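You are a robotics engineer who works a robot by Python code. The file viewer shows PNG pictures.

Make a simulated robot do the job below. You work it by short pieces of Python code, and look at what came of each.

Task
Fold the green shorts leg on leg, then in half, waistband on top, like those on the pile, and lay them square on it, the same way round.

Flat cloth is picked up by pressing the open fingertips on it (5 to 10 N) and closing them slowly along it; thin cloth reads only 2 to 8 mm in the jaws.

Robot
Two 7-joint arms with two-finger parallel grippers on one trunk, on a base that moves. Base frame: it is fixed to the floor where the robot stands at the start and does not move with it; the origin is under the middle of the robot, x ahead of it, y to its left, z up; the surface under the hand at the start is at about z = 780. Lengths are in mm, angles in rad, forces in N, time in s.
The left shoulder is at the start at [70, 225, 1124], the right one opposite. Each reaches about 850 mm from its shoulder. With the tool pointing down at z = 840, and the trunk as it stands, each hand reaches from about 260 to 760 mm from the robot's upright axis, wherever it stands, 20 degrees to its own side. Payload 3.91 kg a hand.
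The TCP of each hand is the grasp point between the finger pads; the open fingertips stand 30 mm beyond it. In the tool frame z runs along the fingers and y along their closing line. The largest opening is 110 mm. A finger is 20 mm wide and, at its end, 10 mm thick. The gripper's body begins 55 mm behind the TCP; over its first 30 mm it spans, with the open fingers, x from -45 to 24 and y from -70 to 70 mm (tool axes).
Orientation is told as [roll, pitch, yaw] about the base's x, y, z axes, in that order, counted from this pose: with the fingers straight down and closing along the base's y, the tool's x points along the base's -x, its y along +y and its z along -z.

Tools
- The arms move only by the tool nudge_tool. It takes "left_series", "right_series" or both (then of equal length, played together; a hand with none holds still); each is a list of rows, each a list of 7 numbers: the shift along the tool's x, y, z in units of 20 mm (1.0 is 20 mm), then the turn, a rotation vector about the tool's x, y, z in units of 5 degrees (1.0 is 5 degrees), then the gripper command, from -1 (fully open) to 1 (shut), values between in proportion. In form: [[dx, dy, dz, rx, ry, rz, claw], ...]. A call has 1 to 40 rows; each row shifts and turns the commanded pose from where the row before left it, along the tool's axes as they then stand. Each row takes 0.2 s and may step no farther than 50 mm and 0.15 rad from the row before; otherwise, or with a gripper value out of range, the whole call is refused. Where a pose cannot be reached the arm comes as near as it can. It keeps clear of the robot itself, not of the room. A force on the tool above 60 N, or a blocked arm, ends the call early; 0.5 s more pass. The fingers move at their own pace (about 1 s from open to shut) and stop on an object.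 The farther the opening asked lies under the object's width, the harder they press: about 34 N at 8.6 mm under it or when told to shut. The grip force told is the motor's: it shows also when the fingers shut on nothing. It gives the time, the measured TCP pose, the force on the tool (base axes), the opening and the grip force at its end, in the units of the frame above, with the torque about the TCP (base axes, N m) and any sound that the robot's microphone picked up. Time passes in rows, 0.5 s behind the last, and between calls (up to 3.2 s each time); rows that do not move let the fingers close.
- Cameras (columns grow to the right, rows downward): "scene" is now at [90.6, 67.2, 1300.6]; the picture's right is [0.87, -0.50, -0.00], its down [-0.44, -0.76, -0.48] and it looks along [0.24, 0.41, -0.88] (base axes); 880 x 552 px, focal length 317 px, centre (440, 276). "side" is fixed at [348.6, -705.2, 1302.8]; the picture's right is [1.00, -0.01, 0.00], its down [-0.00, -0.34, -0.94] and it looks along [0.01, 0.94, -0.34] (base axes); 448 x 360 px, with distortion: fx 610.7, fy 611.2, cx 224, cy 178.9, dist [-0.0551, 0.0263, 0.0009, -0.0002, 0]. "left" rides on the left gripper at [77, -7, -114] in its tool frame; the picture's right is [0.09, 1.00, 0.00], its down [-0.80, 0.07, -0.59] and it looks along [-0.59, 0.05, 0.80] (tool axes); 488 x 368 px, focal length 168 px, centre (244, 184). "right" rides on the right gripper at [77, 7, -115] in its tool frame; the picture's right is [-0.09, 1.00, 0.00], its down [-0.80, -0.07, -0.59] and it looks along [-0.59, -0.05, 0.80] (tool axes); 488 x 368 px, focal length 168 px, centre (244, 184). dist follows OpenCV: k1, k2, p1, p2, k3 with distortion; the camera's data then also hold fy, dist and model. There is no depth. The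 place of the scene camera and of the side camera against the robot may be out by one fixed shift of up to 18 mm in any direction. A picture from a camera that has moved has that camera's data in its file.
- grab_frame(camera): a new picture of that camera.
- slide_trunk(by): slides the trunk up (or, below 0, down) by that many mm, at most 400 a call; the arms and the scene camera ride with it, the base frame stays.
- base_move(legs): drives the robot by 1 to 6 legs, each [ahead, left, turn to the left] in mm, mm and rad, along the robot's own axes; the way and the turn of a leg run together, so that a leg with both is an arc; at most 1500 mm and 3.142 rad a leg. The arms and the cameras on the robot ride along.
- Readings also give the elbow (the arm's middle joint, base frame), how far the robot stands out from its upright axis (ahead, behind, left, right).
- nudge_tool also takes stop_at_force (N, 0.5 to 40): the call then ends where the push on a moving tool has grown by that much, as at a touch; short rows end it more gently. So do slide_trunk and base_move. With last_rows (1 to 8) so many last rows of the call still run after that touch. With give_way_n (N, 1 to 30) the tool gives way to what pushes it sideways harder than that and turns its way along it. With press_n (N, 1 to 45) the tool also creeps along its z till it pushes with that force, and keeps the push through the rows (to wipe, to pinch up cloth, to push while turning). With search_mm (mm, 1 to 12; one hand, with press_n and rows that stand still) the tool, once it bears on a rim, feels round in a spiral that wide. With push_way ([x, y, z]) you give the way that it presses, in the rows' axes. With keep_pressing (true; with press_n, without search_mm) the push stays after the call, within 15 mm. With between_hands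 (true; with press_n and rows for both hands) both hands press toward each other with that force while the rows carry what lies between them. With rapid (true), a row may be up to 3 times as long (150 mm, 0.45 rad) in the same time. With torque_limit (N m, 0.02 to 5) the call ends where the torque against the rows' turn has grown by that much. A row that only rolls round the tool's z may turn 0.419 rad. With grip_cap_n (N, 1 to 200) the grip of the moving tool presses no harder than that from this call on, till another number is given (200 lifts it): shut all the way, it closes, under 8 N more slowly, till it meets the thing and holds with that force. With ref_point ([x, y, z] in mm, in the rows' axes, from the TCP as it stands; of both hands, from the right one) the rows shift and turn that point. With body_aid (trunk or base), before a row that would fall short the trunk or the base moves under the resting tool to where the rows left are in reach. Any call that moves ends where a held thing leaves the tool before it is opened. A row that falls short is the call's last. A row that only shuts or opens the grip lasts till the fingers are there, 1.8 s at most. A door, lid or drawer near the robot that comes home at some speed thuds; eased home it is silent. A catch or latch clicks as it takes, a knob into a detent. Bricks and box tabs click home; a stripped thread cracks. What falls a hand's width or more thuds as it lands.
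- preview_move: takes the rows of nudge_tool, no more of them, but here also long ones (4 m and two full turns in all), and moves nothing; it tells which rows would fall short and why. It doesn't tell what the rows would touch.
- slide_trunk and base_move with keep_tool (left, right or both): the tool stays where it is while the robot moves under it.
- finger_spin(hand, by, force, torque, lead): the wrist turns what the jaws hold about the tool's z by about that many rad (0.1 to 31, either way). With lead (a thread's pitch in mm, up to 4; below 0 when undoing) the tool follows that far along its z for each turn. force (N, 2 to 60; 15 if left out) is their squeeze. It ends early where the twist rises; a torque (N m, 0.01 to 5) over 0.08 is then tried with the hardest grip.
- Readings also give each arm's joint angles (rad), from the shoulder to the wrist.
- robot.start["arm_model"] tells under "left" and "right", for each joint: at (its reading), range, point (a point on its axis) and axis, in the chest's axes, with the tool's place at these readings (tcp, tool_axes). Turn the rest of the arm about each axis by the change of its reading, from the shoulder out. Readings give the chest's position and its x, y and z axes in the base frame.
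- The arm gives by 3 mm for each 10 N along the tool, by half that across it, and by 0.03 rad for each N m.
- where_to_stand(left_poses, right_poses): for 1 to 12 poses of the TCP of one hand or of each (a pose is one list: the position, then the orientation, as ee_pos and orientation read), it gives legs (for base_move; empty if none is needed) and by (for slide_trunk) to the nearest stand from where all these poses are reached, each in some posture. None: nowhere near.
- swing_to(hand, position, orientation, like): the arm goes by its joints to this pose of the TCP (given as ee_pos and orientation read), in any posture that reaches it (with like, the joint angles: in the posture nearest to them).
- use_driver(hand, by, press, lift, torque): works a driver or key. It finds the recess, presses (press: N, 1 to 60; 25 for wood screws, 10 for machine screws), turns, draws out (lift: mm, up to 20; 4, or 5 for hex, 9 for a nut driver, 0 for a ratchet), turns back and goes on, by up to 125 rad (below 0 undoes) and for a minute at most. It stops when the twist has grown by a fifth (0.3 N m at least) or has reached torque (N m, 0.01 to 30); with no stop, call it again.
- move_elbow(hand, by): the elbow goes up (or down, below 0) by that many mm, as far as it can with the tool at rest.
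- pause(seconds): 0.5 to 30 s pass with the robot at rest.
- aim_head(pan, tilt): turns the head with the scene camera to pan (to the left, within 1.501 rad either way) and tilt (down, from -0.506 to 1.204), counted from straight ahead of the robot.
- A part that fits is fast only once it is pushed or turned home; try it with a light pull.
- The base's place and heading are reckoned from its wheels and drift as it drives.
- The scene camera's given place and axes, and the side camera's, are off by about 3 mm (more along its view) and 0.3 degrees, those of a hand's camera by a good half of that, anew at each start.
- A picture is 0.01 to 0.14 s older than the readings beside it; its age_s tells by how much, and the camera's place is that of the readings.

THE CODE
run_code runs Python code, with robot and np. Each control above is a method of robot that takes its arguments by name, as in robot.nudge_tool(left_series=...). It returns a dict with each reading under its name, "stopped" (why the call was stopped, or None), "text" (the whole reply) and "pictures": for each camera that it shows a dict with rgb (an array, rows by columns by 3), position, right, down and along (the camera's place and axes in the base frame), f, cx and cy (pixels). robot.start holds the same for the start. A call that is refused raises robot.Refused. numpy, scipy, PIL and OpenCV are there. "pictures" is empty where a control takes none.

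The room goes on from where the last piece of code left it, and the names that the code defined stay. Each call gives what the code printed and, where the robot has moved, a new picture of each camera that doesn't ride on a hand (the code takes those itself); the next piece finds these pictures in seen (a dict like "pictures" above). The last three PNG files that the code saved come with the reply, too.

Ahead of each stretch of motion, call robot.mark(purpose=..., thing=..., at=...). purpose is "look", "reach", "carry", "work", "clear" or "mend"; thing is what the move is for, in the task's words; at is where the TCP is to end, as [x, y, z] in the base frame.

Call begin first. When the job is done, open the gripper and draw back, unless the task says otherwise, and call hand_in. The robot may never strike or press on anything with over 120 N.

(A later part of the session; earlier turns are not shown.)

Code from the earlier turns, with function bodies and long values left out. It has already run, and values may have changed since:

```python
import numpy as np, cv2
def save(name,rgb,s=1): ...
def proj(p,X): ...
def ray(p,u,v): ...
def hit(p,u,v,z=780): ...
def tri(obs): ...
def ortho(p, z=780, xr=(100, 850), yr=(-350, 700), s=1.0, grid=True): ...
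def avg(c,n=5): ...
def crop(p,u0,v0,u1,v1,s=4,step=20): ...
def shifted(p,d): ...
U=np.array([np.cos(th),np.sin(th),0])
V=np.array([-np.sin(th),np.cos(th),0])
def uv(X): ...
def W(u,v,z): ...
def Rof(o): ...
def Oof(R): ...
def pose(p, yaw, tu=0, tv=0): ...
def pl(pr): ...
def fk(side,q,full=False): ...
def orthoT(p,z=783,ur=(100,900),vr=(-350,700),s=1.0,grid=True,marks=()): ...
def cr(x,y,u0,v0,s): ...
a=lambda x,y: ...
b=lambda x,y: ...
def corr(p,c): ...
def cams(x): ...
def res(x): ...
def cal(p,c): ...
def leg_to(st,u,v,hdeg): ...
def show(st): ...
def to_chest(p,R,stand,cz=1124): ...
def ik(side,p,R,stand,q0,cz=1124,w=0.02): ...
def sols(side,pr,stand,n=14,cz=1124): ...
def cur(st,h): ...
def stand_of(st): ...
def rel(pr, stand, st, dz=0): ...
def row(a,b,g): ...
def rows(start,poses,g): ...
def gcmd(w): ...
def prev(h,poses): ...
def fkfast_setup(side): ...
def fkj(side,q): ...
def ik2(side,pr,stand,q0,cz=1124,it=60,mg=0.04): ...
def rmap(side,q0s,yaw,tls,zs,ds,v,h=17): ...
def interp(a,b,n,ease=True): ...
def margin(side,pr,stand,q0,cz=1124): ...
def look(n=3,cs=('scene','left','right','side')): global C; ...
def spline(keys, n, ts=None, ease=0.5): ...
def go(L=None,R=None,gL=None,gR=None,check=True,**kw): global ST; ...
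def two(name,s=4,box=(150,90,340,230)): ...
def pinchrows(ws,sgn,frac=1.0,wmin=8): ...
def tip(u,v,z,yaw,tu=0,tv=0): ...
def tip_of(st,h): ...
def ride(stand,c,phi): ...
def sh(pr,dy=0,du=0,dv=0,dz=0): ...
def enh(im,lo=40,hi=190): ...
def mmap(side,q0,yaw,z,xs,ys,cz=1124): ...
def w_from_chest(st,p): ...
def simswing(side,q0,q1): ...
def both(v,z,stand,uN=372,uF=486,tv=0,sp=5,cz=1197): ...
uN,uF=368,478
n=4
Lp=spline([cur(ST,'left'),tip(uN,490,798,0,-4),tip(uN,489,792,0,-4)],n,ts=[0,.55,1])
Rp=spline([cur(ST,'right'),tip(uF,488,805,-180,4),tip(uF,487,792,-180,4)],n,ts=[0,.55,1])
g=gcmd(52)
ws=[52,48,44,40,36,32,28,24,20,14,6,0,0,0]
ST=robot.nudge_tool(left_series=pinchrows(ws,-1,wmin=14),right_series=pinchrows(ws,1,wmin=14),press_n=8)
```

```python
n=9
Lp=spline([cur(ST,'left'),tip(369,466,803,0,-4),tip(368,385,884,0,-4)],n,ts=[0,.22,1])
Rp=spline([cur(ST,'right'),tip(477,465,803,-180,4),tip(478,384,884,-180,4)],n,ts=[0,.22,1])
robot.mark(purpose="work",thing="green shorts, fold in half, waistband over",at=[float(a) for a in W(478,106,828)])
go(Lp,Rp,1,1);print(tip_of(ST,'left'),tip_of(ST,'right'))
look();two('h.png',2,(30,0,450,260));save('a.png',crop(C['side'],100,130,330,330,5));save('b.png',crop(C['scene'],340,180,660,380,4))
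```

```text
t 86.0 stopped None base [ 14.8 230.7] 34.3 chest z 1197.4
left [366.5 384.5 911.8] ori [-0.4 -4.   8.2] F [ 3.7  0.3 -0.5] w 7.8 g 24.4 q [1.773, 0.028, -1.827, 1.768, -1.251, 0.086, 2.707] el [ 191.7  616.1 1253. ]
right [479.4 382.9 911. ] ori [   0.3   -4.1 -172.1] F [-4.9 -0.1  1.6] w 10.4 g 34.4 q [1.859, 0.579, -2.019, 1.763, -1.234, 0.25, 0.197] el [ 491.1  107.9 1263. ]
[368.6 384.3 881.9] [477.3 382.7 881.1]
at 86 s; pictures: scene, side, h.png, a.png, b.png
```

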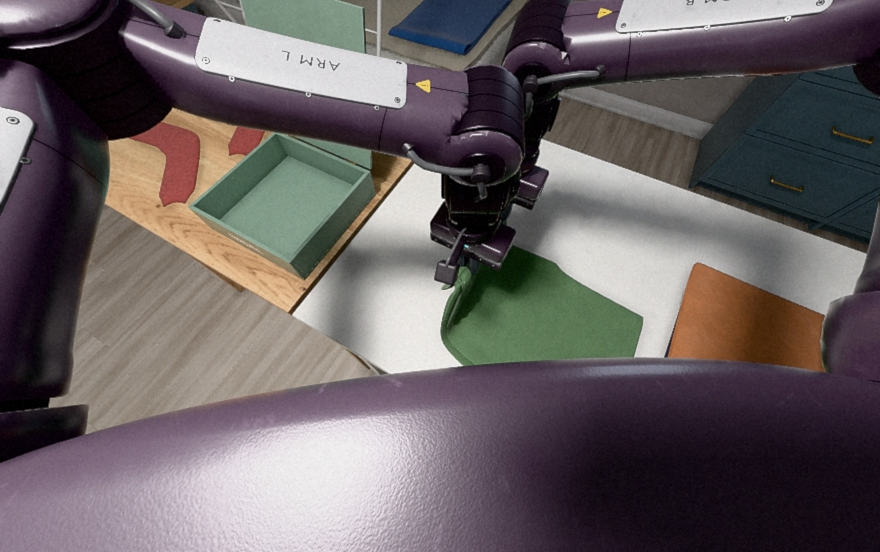

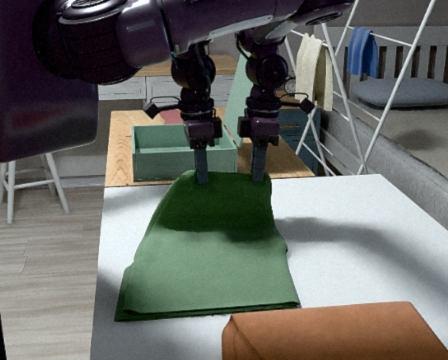

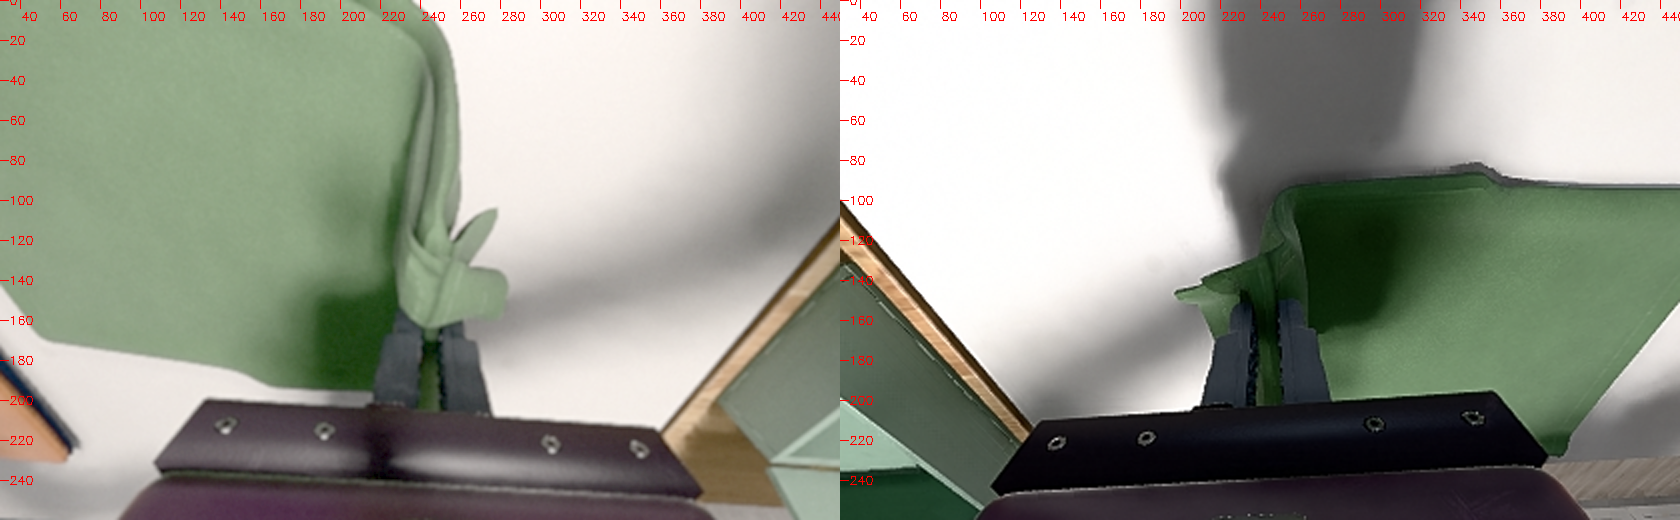

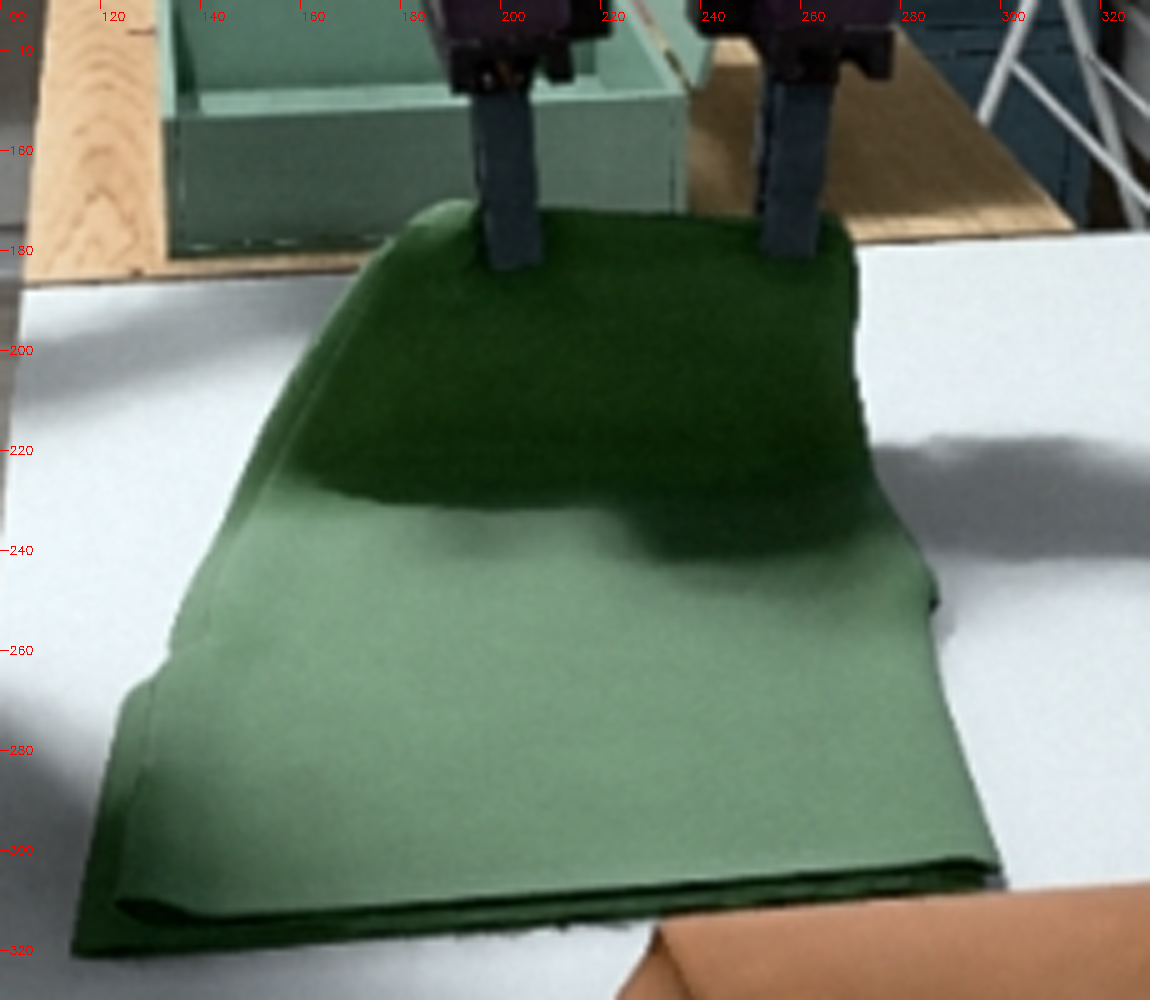

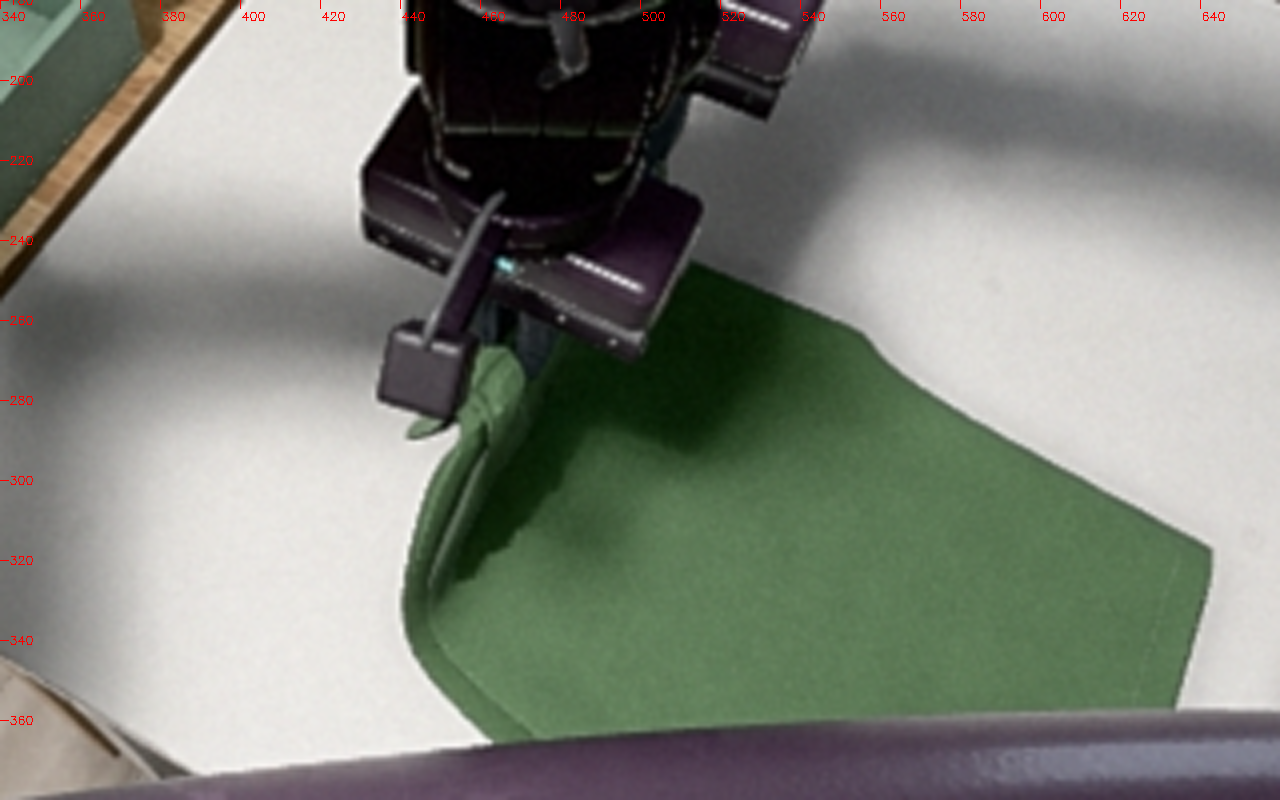

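```python
s_=stand_of(ST);lg=leg_to(ST,s_[0],s_[1]-195,s_[2]);print(lg)
ST=robot.base_move(legs=[lg]);show(ST);print(ST['text'][-100:]);print(tip_of(ST,'left'),tip_of(ST,'right'))
look();two('h.png',2,(30,0,450,260));save('a.png',crop(C['side'],100,130,330,330,5))
kw=dict(z=787,ur=(170,680),vr=(-40,400),s=1.7)
save('b.png',np.hstack([orthoT(C['left'],**kw),orthoT(C['right'],**kw)]))
```

```text
[-109.86105635968471, -161.13459878307657, 0.0]
t 88.2 stopped None base [15.8 39.7] 34.6 chest z 1197.4
left [366.7 192.2 911.6] ori [-0.4 -4.   8.2] F [ 6.1  0.1 -1.3] w 7.8 g 24.5 q [1.773, 0.03, -1.827, 1.768, -1.251, 0.086, 2.707] el [ 192.5  423.1 1253. ]
right [479.6 190.4 910.4] ori [   0.4   -4.1 -172.1] F [-3.5 -0.1  0.3] w 10.4 g 34.1 q [1.857, 0.578, -2.021, 1.761, -1.234, 0.248, 0.197] el [ 492.   -84.2 1263. ]
5, 0.6786, -0.0044], [-0.6786, 0.7345, 0.0013], [0.0041, 0.0021, 1.0]]
head pan, tilt: [-0.099, 1.1]
[368.8 192.  881.7] [477.5 190.2 880.5]
at 88 s; pictures: scene, side, h.png, a.png, b.png
```

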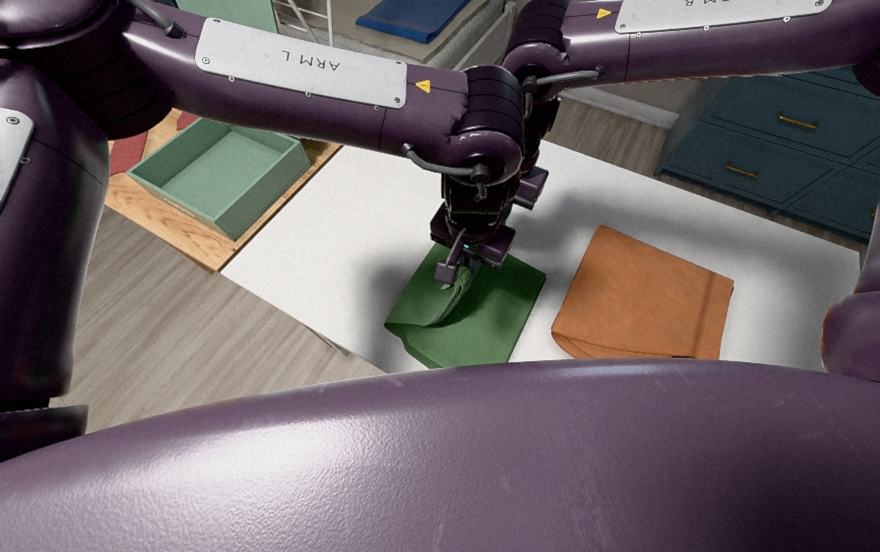

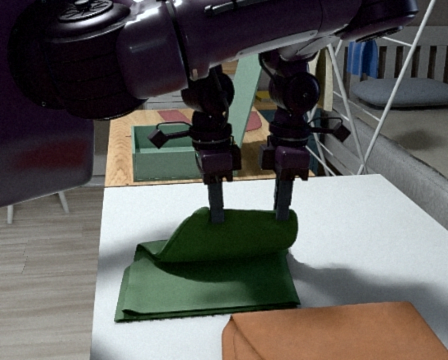

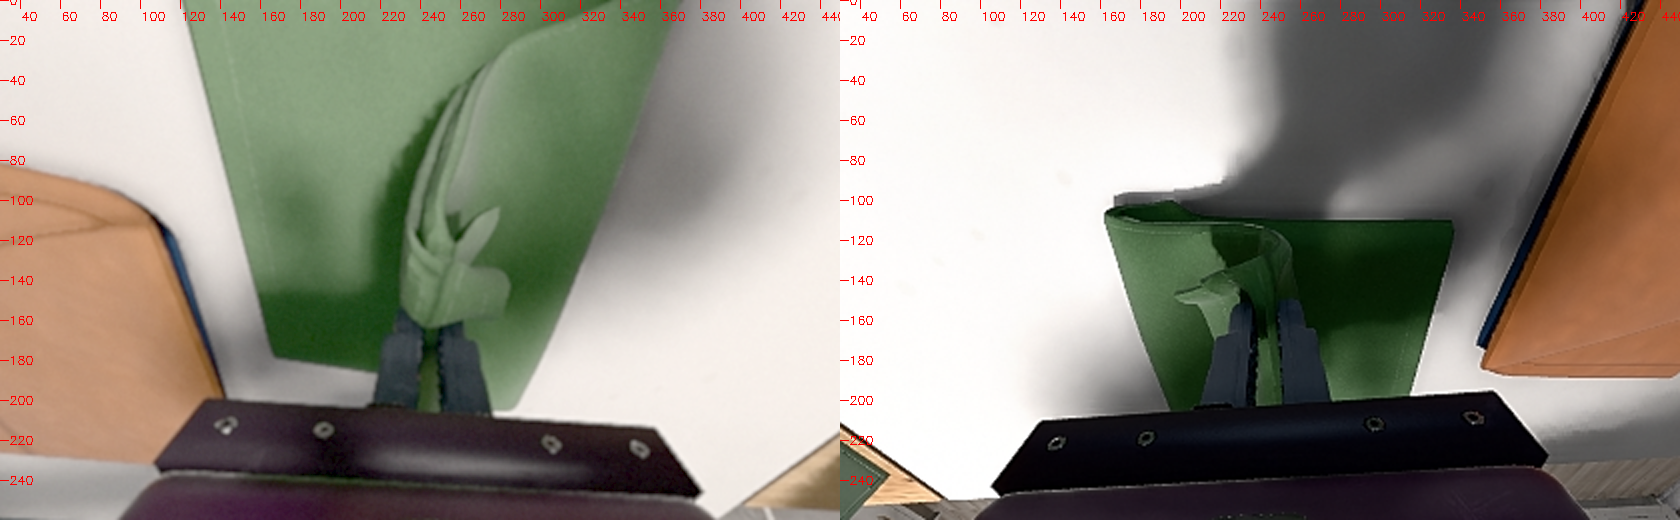

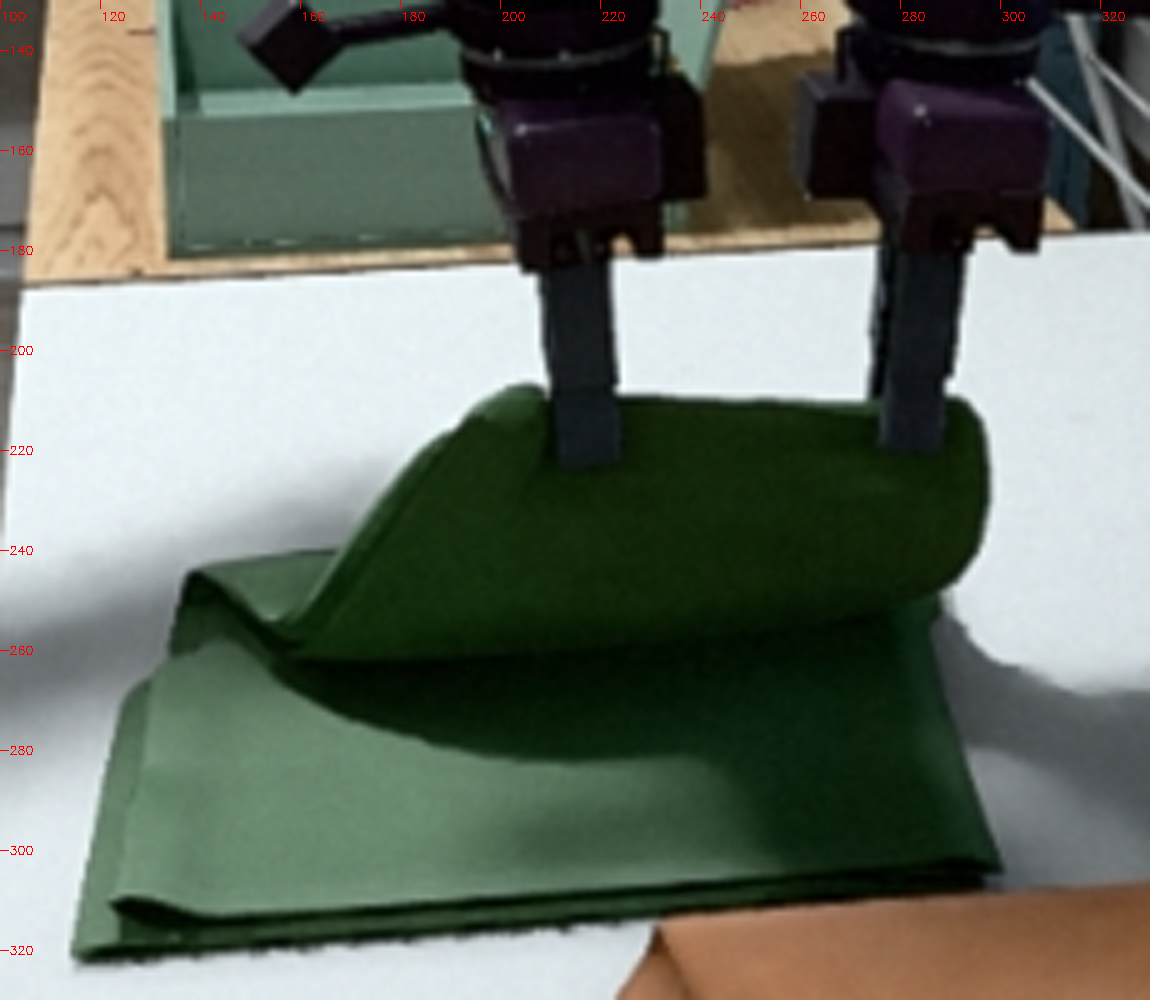

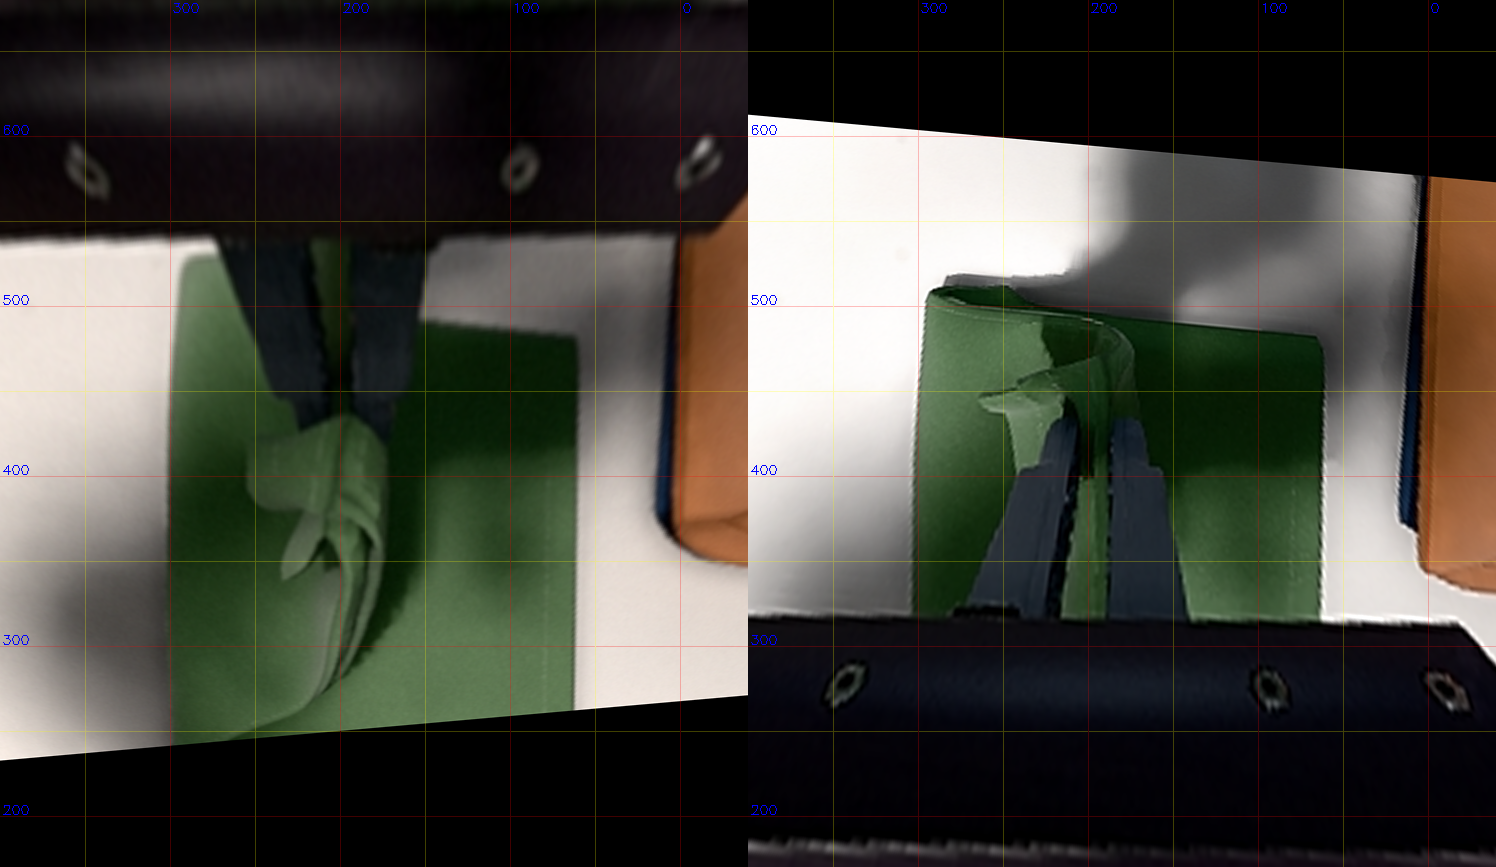

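```python
n=9
Lp=spline([cur(ST,'left'),tip(369.5,146,845,0,-4),tip(369.5,107,804,0,-4)],n,ts=[0,.5,1])
Rp=spline([cur(ST,'right'),tip(476.5,144,845,-180,4),tip(476.5,106,804,-180,4)],n,ts=[0,.5,1])
go(Lp,Rp,1,1);print(tip_of(ST,'left'),tip_of(ST,'right'))
look();two('h.png',2,(30,0,450,260));save('a.png',crop(C['side'],100,160,330,340,5))
kw=dict(z=793,ur=(170,680),vr=(-40,400),s=1.7)
save('b.png',np.hstack([orthoT(C['left'],**kw),orthoT(C['scene'],**kw)]))
```

```text
t 90.6 stopped None base [15.8 39.7] 34.7 chest z 1197.5
left [367.6 107.7 834.1] ori [ 0.  -4.2  8.3] F [0.9 2.4 1.6] w 8.0 g 24.7 q [1.597, -0.255, -1.918, 1.562, -1.19, -0.044, 2.786] el [ 231.6  349.9 1199. ]
right [478.7 106.2 834.1] ori [ 1.00e-01 -4.00e+00 -1.72e+02] F [-1.2  1.6  2.2] w 10.2 g 34.2 q [1.747, 0.812, -2.135, 1.904, -1.115, 0.044, 0.089] el [ 494.6 -151.2 1225. ]
[369.8 107.7 804.2] [476.6 106.1 804.2]
at 91 s; pictures: scene, side, h.png, a.png, b.png
```

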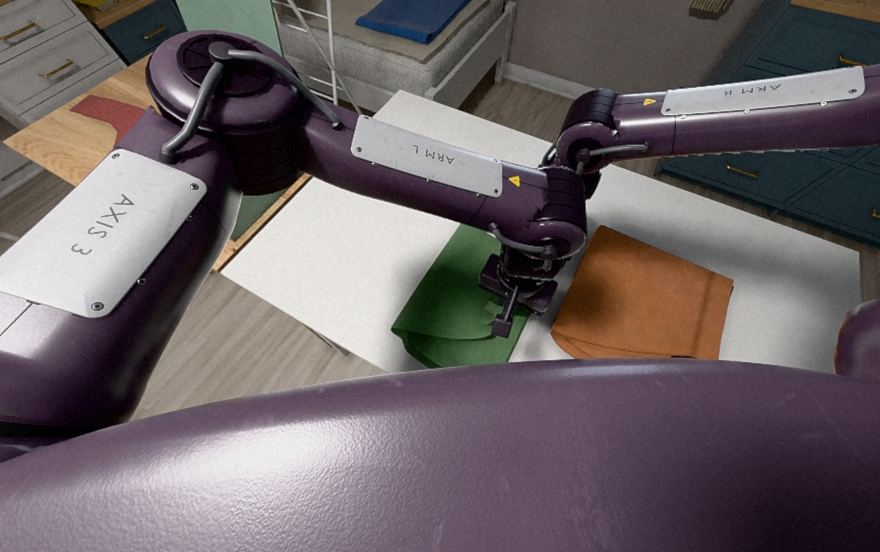

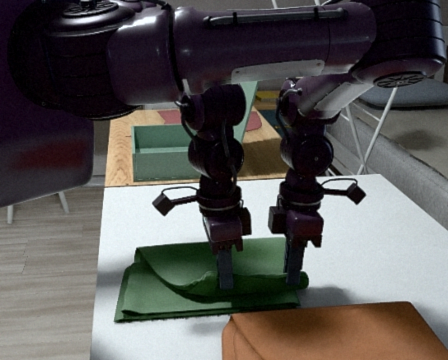

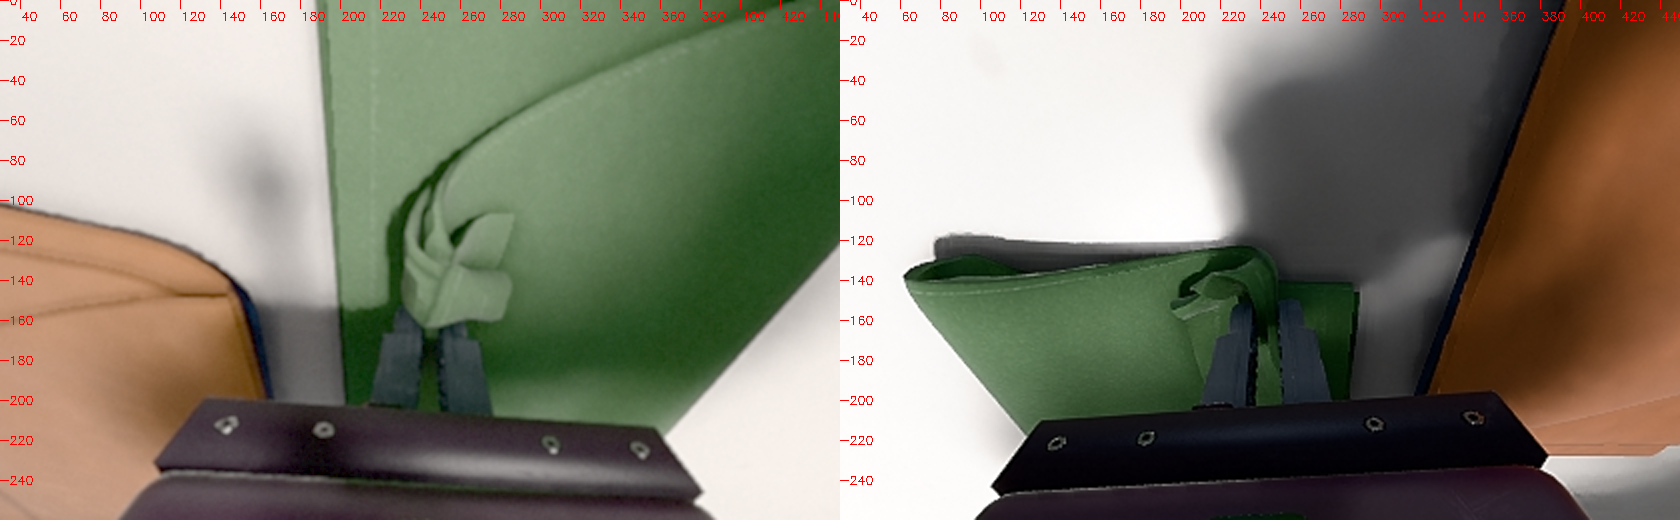

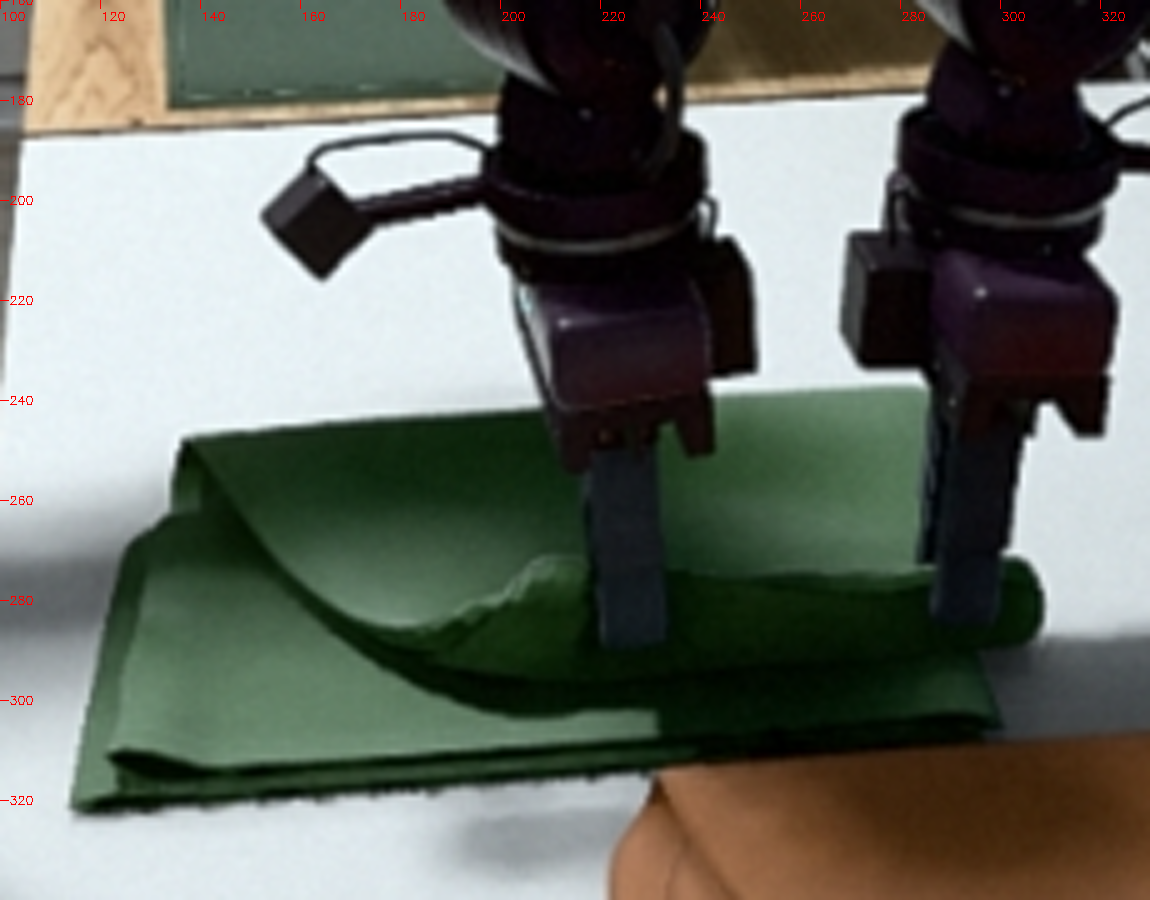

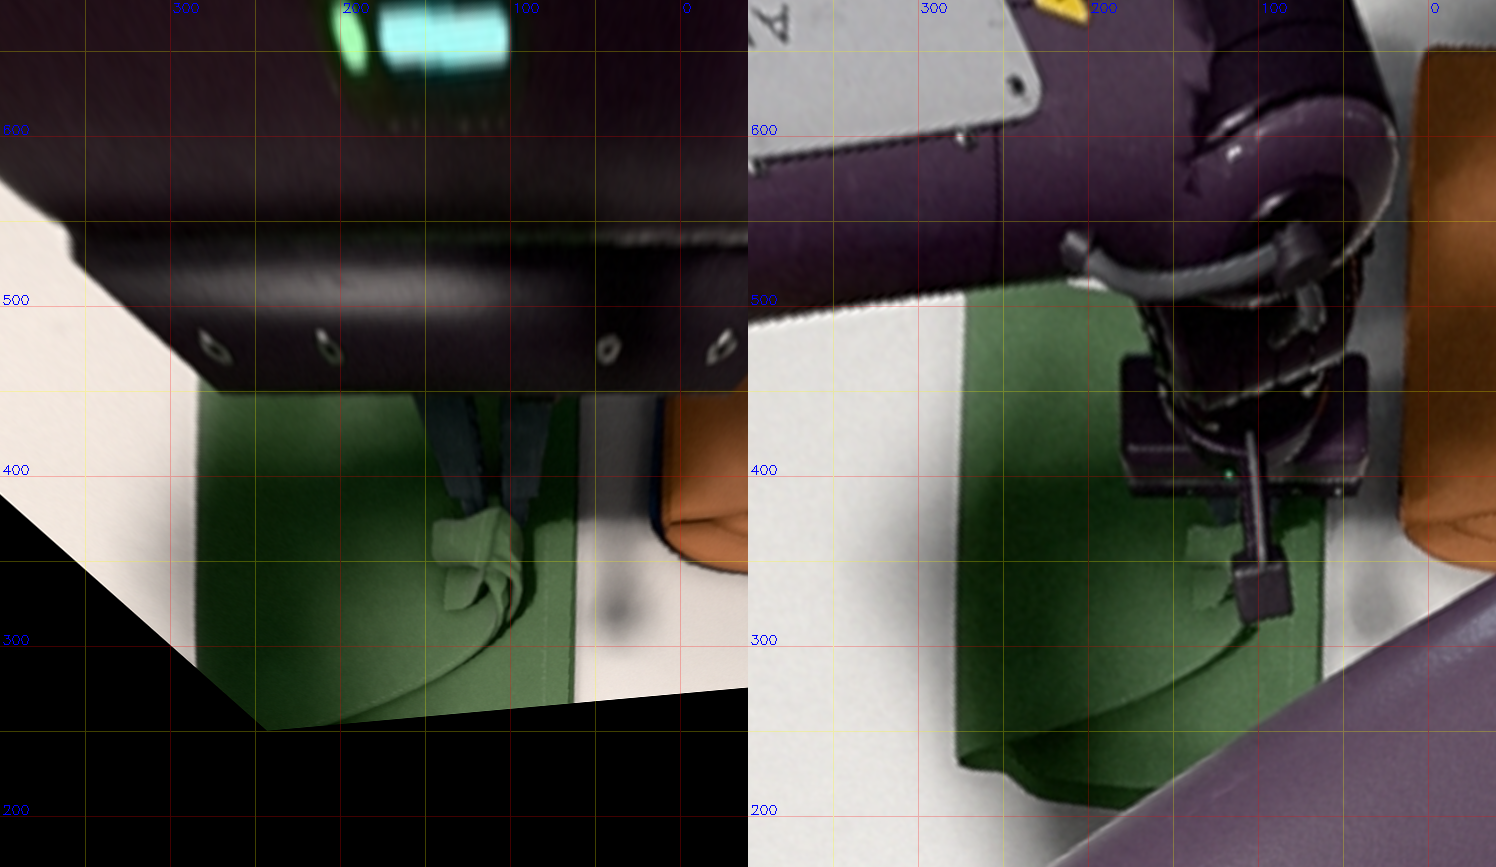

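```python
def fing(u,vpad,zlow,w,yaw,tu,tv):
    # pose so that the +v finger's pad edge is at vpad and its lowest corner at zlow
    p,R=pose(np.zeros(3),yaw,tu,tv);yv=R[:,1]*np.sign(R[:,1]@V)
    pad=30*R[:,2]+yv*w/2;low=min((pad+yv*a+R[:,0]*b)[2] for a in(0,10) for b in(-10,10))
    return W(u-pad@U,vpad-pad@V,zlow-low),R
ws=[18,30,46,64,80,92,96];vp=[116,123,134,148,160,168,170];zl=[805,809,812,812,811,809,808];tvs=[0,1,3,6,9,11,12]
Lp=[fing(369.5,a,b,w,0,-4,t) for a,b,w,t in zip(vp,zl,ws,tvs)];Rp=[fing(476.5,a-1,b,w,-180,4,t) for a,b,w,t in zip(vp,zl,ws,tvs)]
robot.mark(purpose="work",thing="green shorts, let go and smooth the waistband out",at=[float(a) for a in fing(476.5,80,795,96,-180,4,12)[0]])
go(Lp,Rp,[gcmd(w) for w in ws],[gcmd(w) for w in ws])
look();two('h.png',2,(30,0,450,260));save('a.png',crop(C['side'],100,160,330,340,5))
kw=dict(z=797,ur=(270,550),vr=(0,300),s=2.6)
save('b.png',enh(np.hstack([orthoT(C['left'],**kw),orthoT(C['right'],**kw)]),0,200))
```

```text
t 93.0 stopped None base [15.8 39.7] 34.7 chest z 1198.5
left [366.9 129.  850.1] ori [-12.   -3.9   8.2] F [ 1.6 -0.7  0.5] w 96.2 g 0.1 q [1.573, -0.012, -1.866, 1.688, -1.059, 0.0, 2.651] el [ 202.7  416.6 1193. ]
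right [478.3 128.2 849.9] ori [  11.6   -3.9 -171.9] F [ 1.4  0.1 -0.4] w 96.2 g 0.0 q [1.766, 0.56, -2.131, 1.745, -1.285, 0.185, 0.161] el [ 495.   -77.5 1240. ]
at 93 s; pictures: scene, side, h.png, a.png, b.png
```

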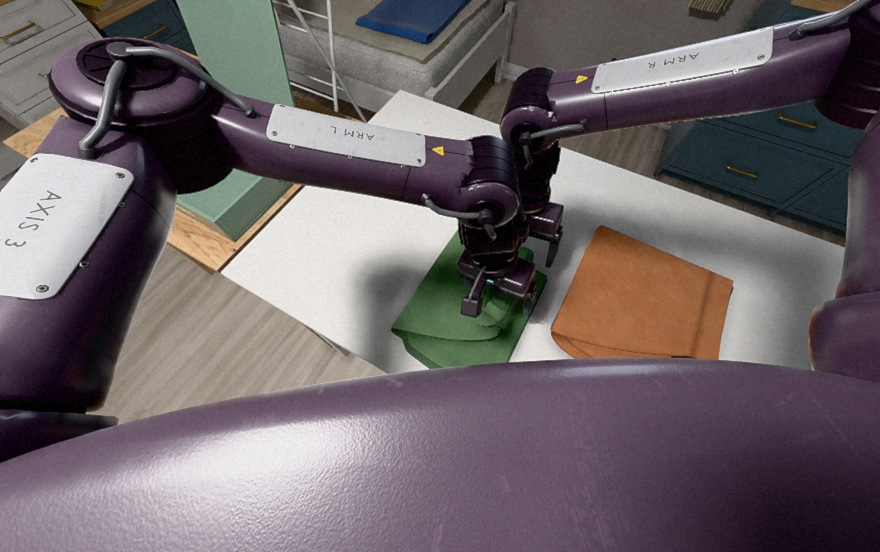

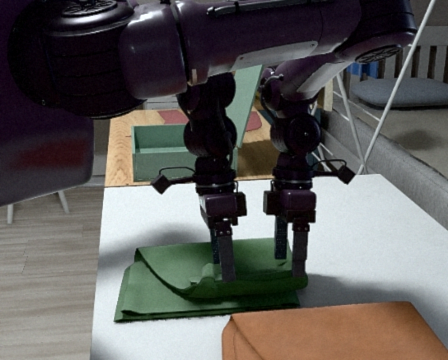

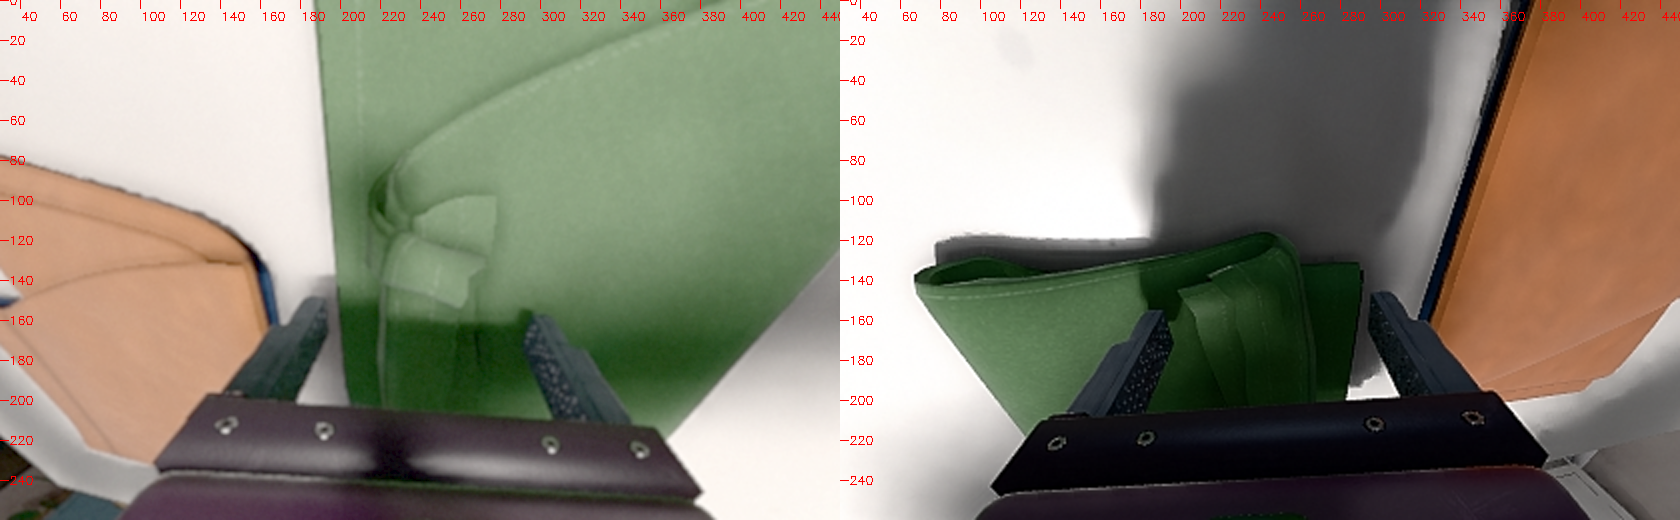

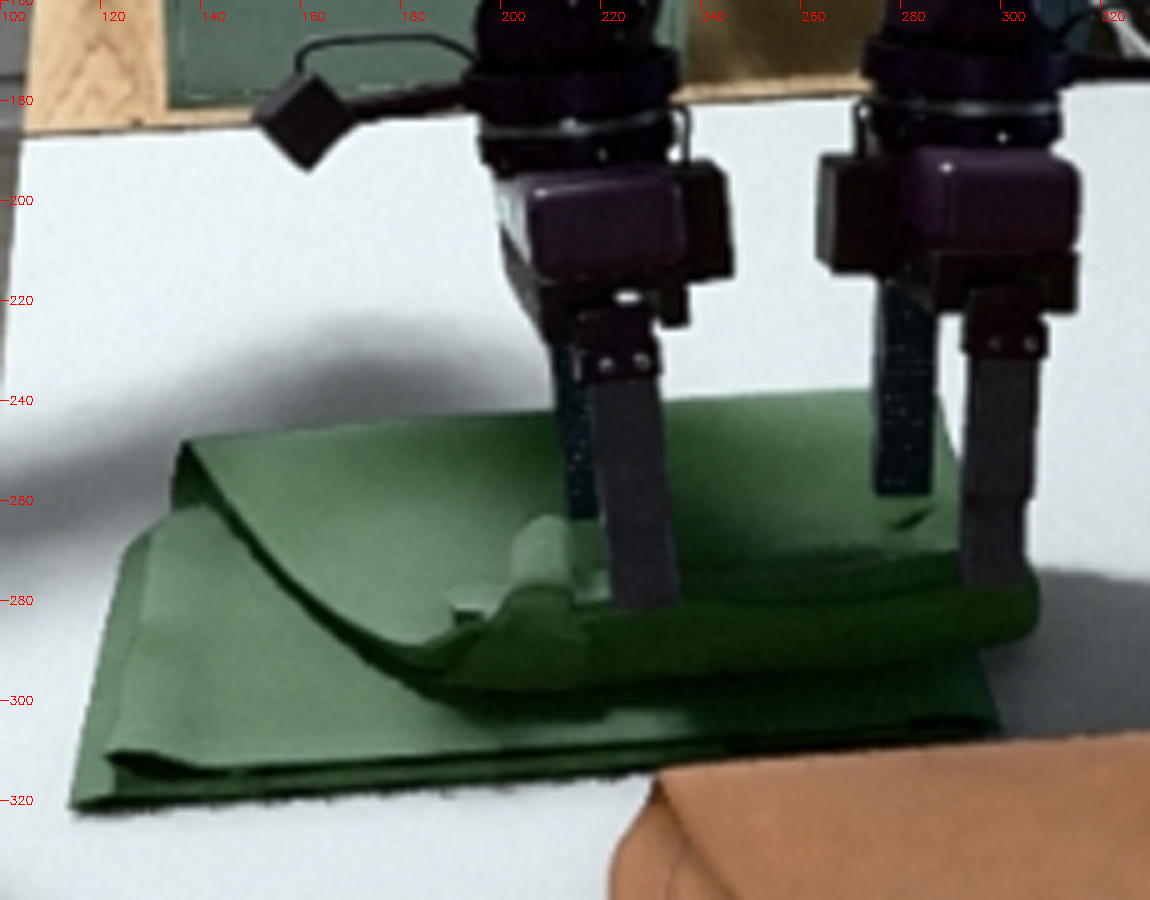

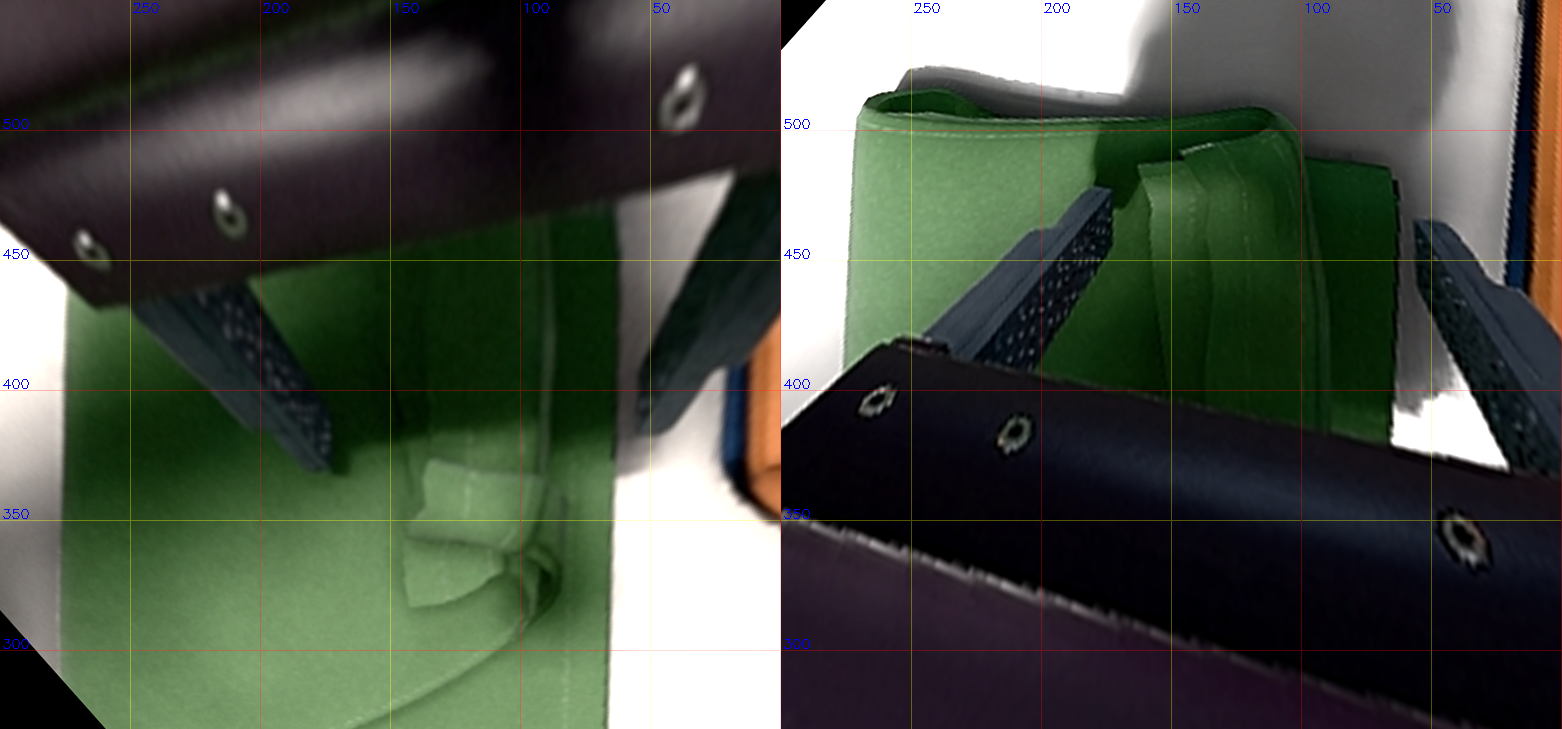

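```python
us=[(365,472),(359,466),(357,464),(357,464),(357,464),(357,464),(357,464),(357,464),(357,464)]
vp=[171,171,170,164,154,143,132,122,116];zl=[804,798,795,794.5,794.5,794.5,794.5,794.5,794.5];tvs=[13,14,14,14,14,14,14,14,14]
Lp=[fing(u[0],a-3,b,96,0,-4,t) for u,a,b,t in zip(us,vp,zl,tvs)];Rp=[fing(u[1],a,b+0.7,96,-180,4,t) for u,a,b,t in zip(us,vp,zl,tvs)]
go(Lp,Rp,gcmd(96),gcmd(96))
def rep(z=797,ur=(270,550),vr=(0,300)):
    look();two('h.png',2,(30,0,450,260));save('a.png',crop(C['side'],100,160,330,340,5))
    kw=dict(z=z,ur=ur,vr=vr,s=2.6)
    save('b.png',enh(np.hstack([orthoT(C['left'],**kw),orthoT(C['right'],**kw)]),0,200))
rep()
```

```text
t 95.3 stopped None base [15.8 39.7] 34.7 chest z 1198.5
left [354.6  73.9 838. ] ori [-14.1  -3.8   8.9] F [0.6 2.5 0.7] w 96.2 g 0.2 q [1.499, -0.12, -1.85, 1.655, -1.054, -0.061, 2.724] el [ 216.6  386.3 1172. ]
right [465.7  77.6 839. ] ori [  14.2   -4.1 -172.5] F [ 0.8 -0.1  0.4] w 96.2 g 0.3 q [1.761, 0.668, -2.169, 1.868, -1.302, 0.122, 0.176] el [ 497.4 -110.2 1234. ]
at 96 s; pictures: scene, side, h.png, a.png, b.png
```

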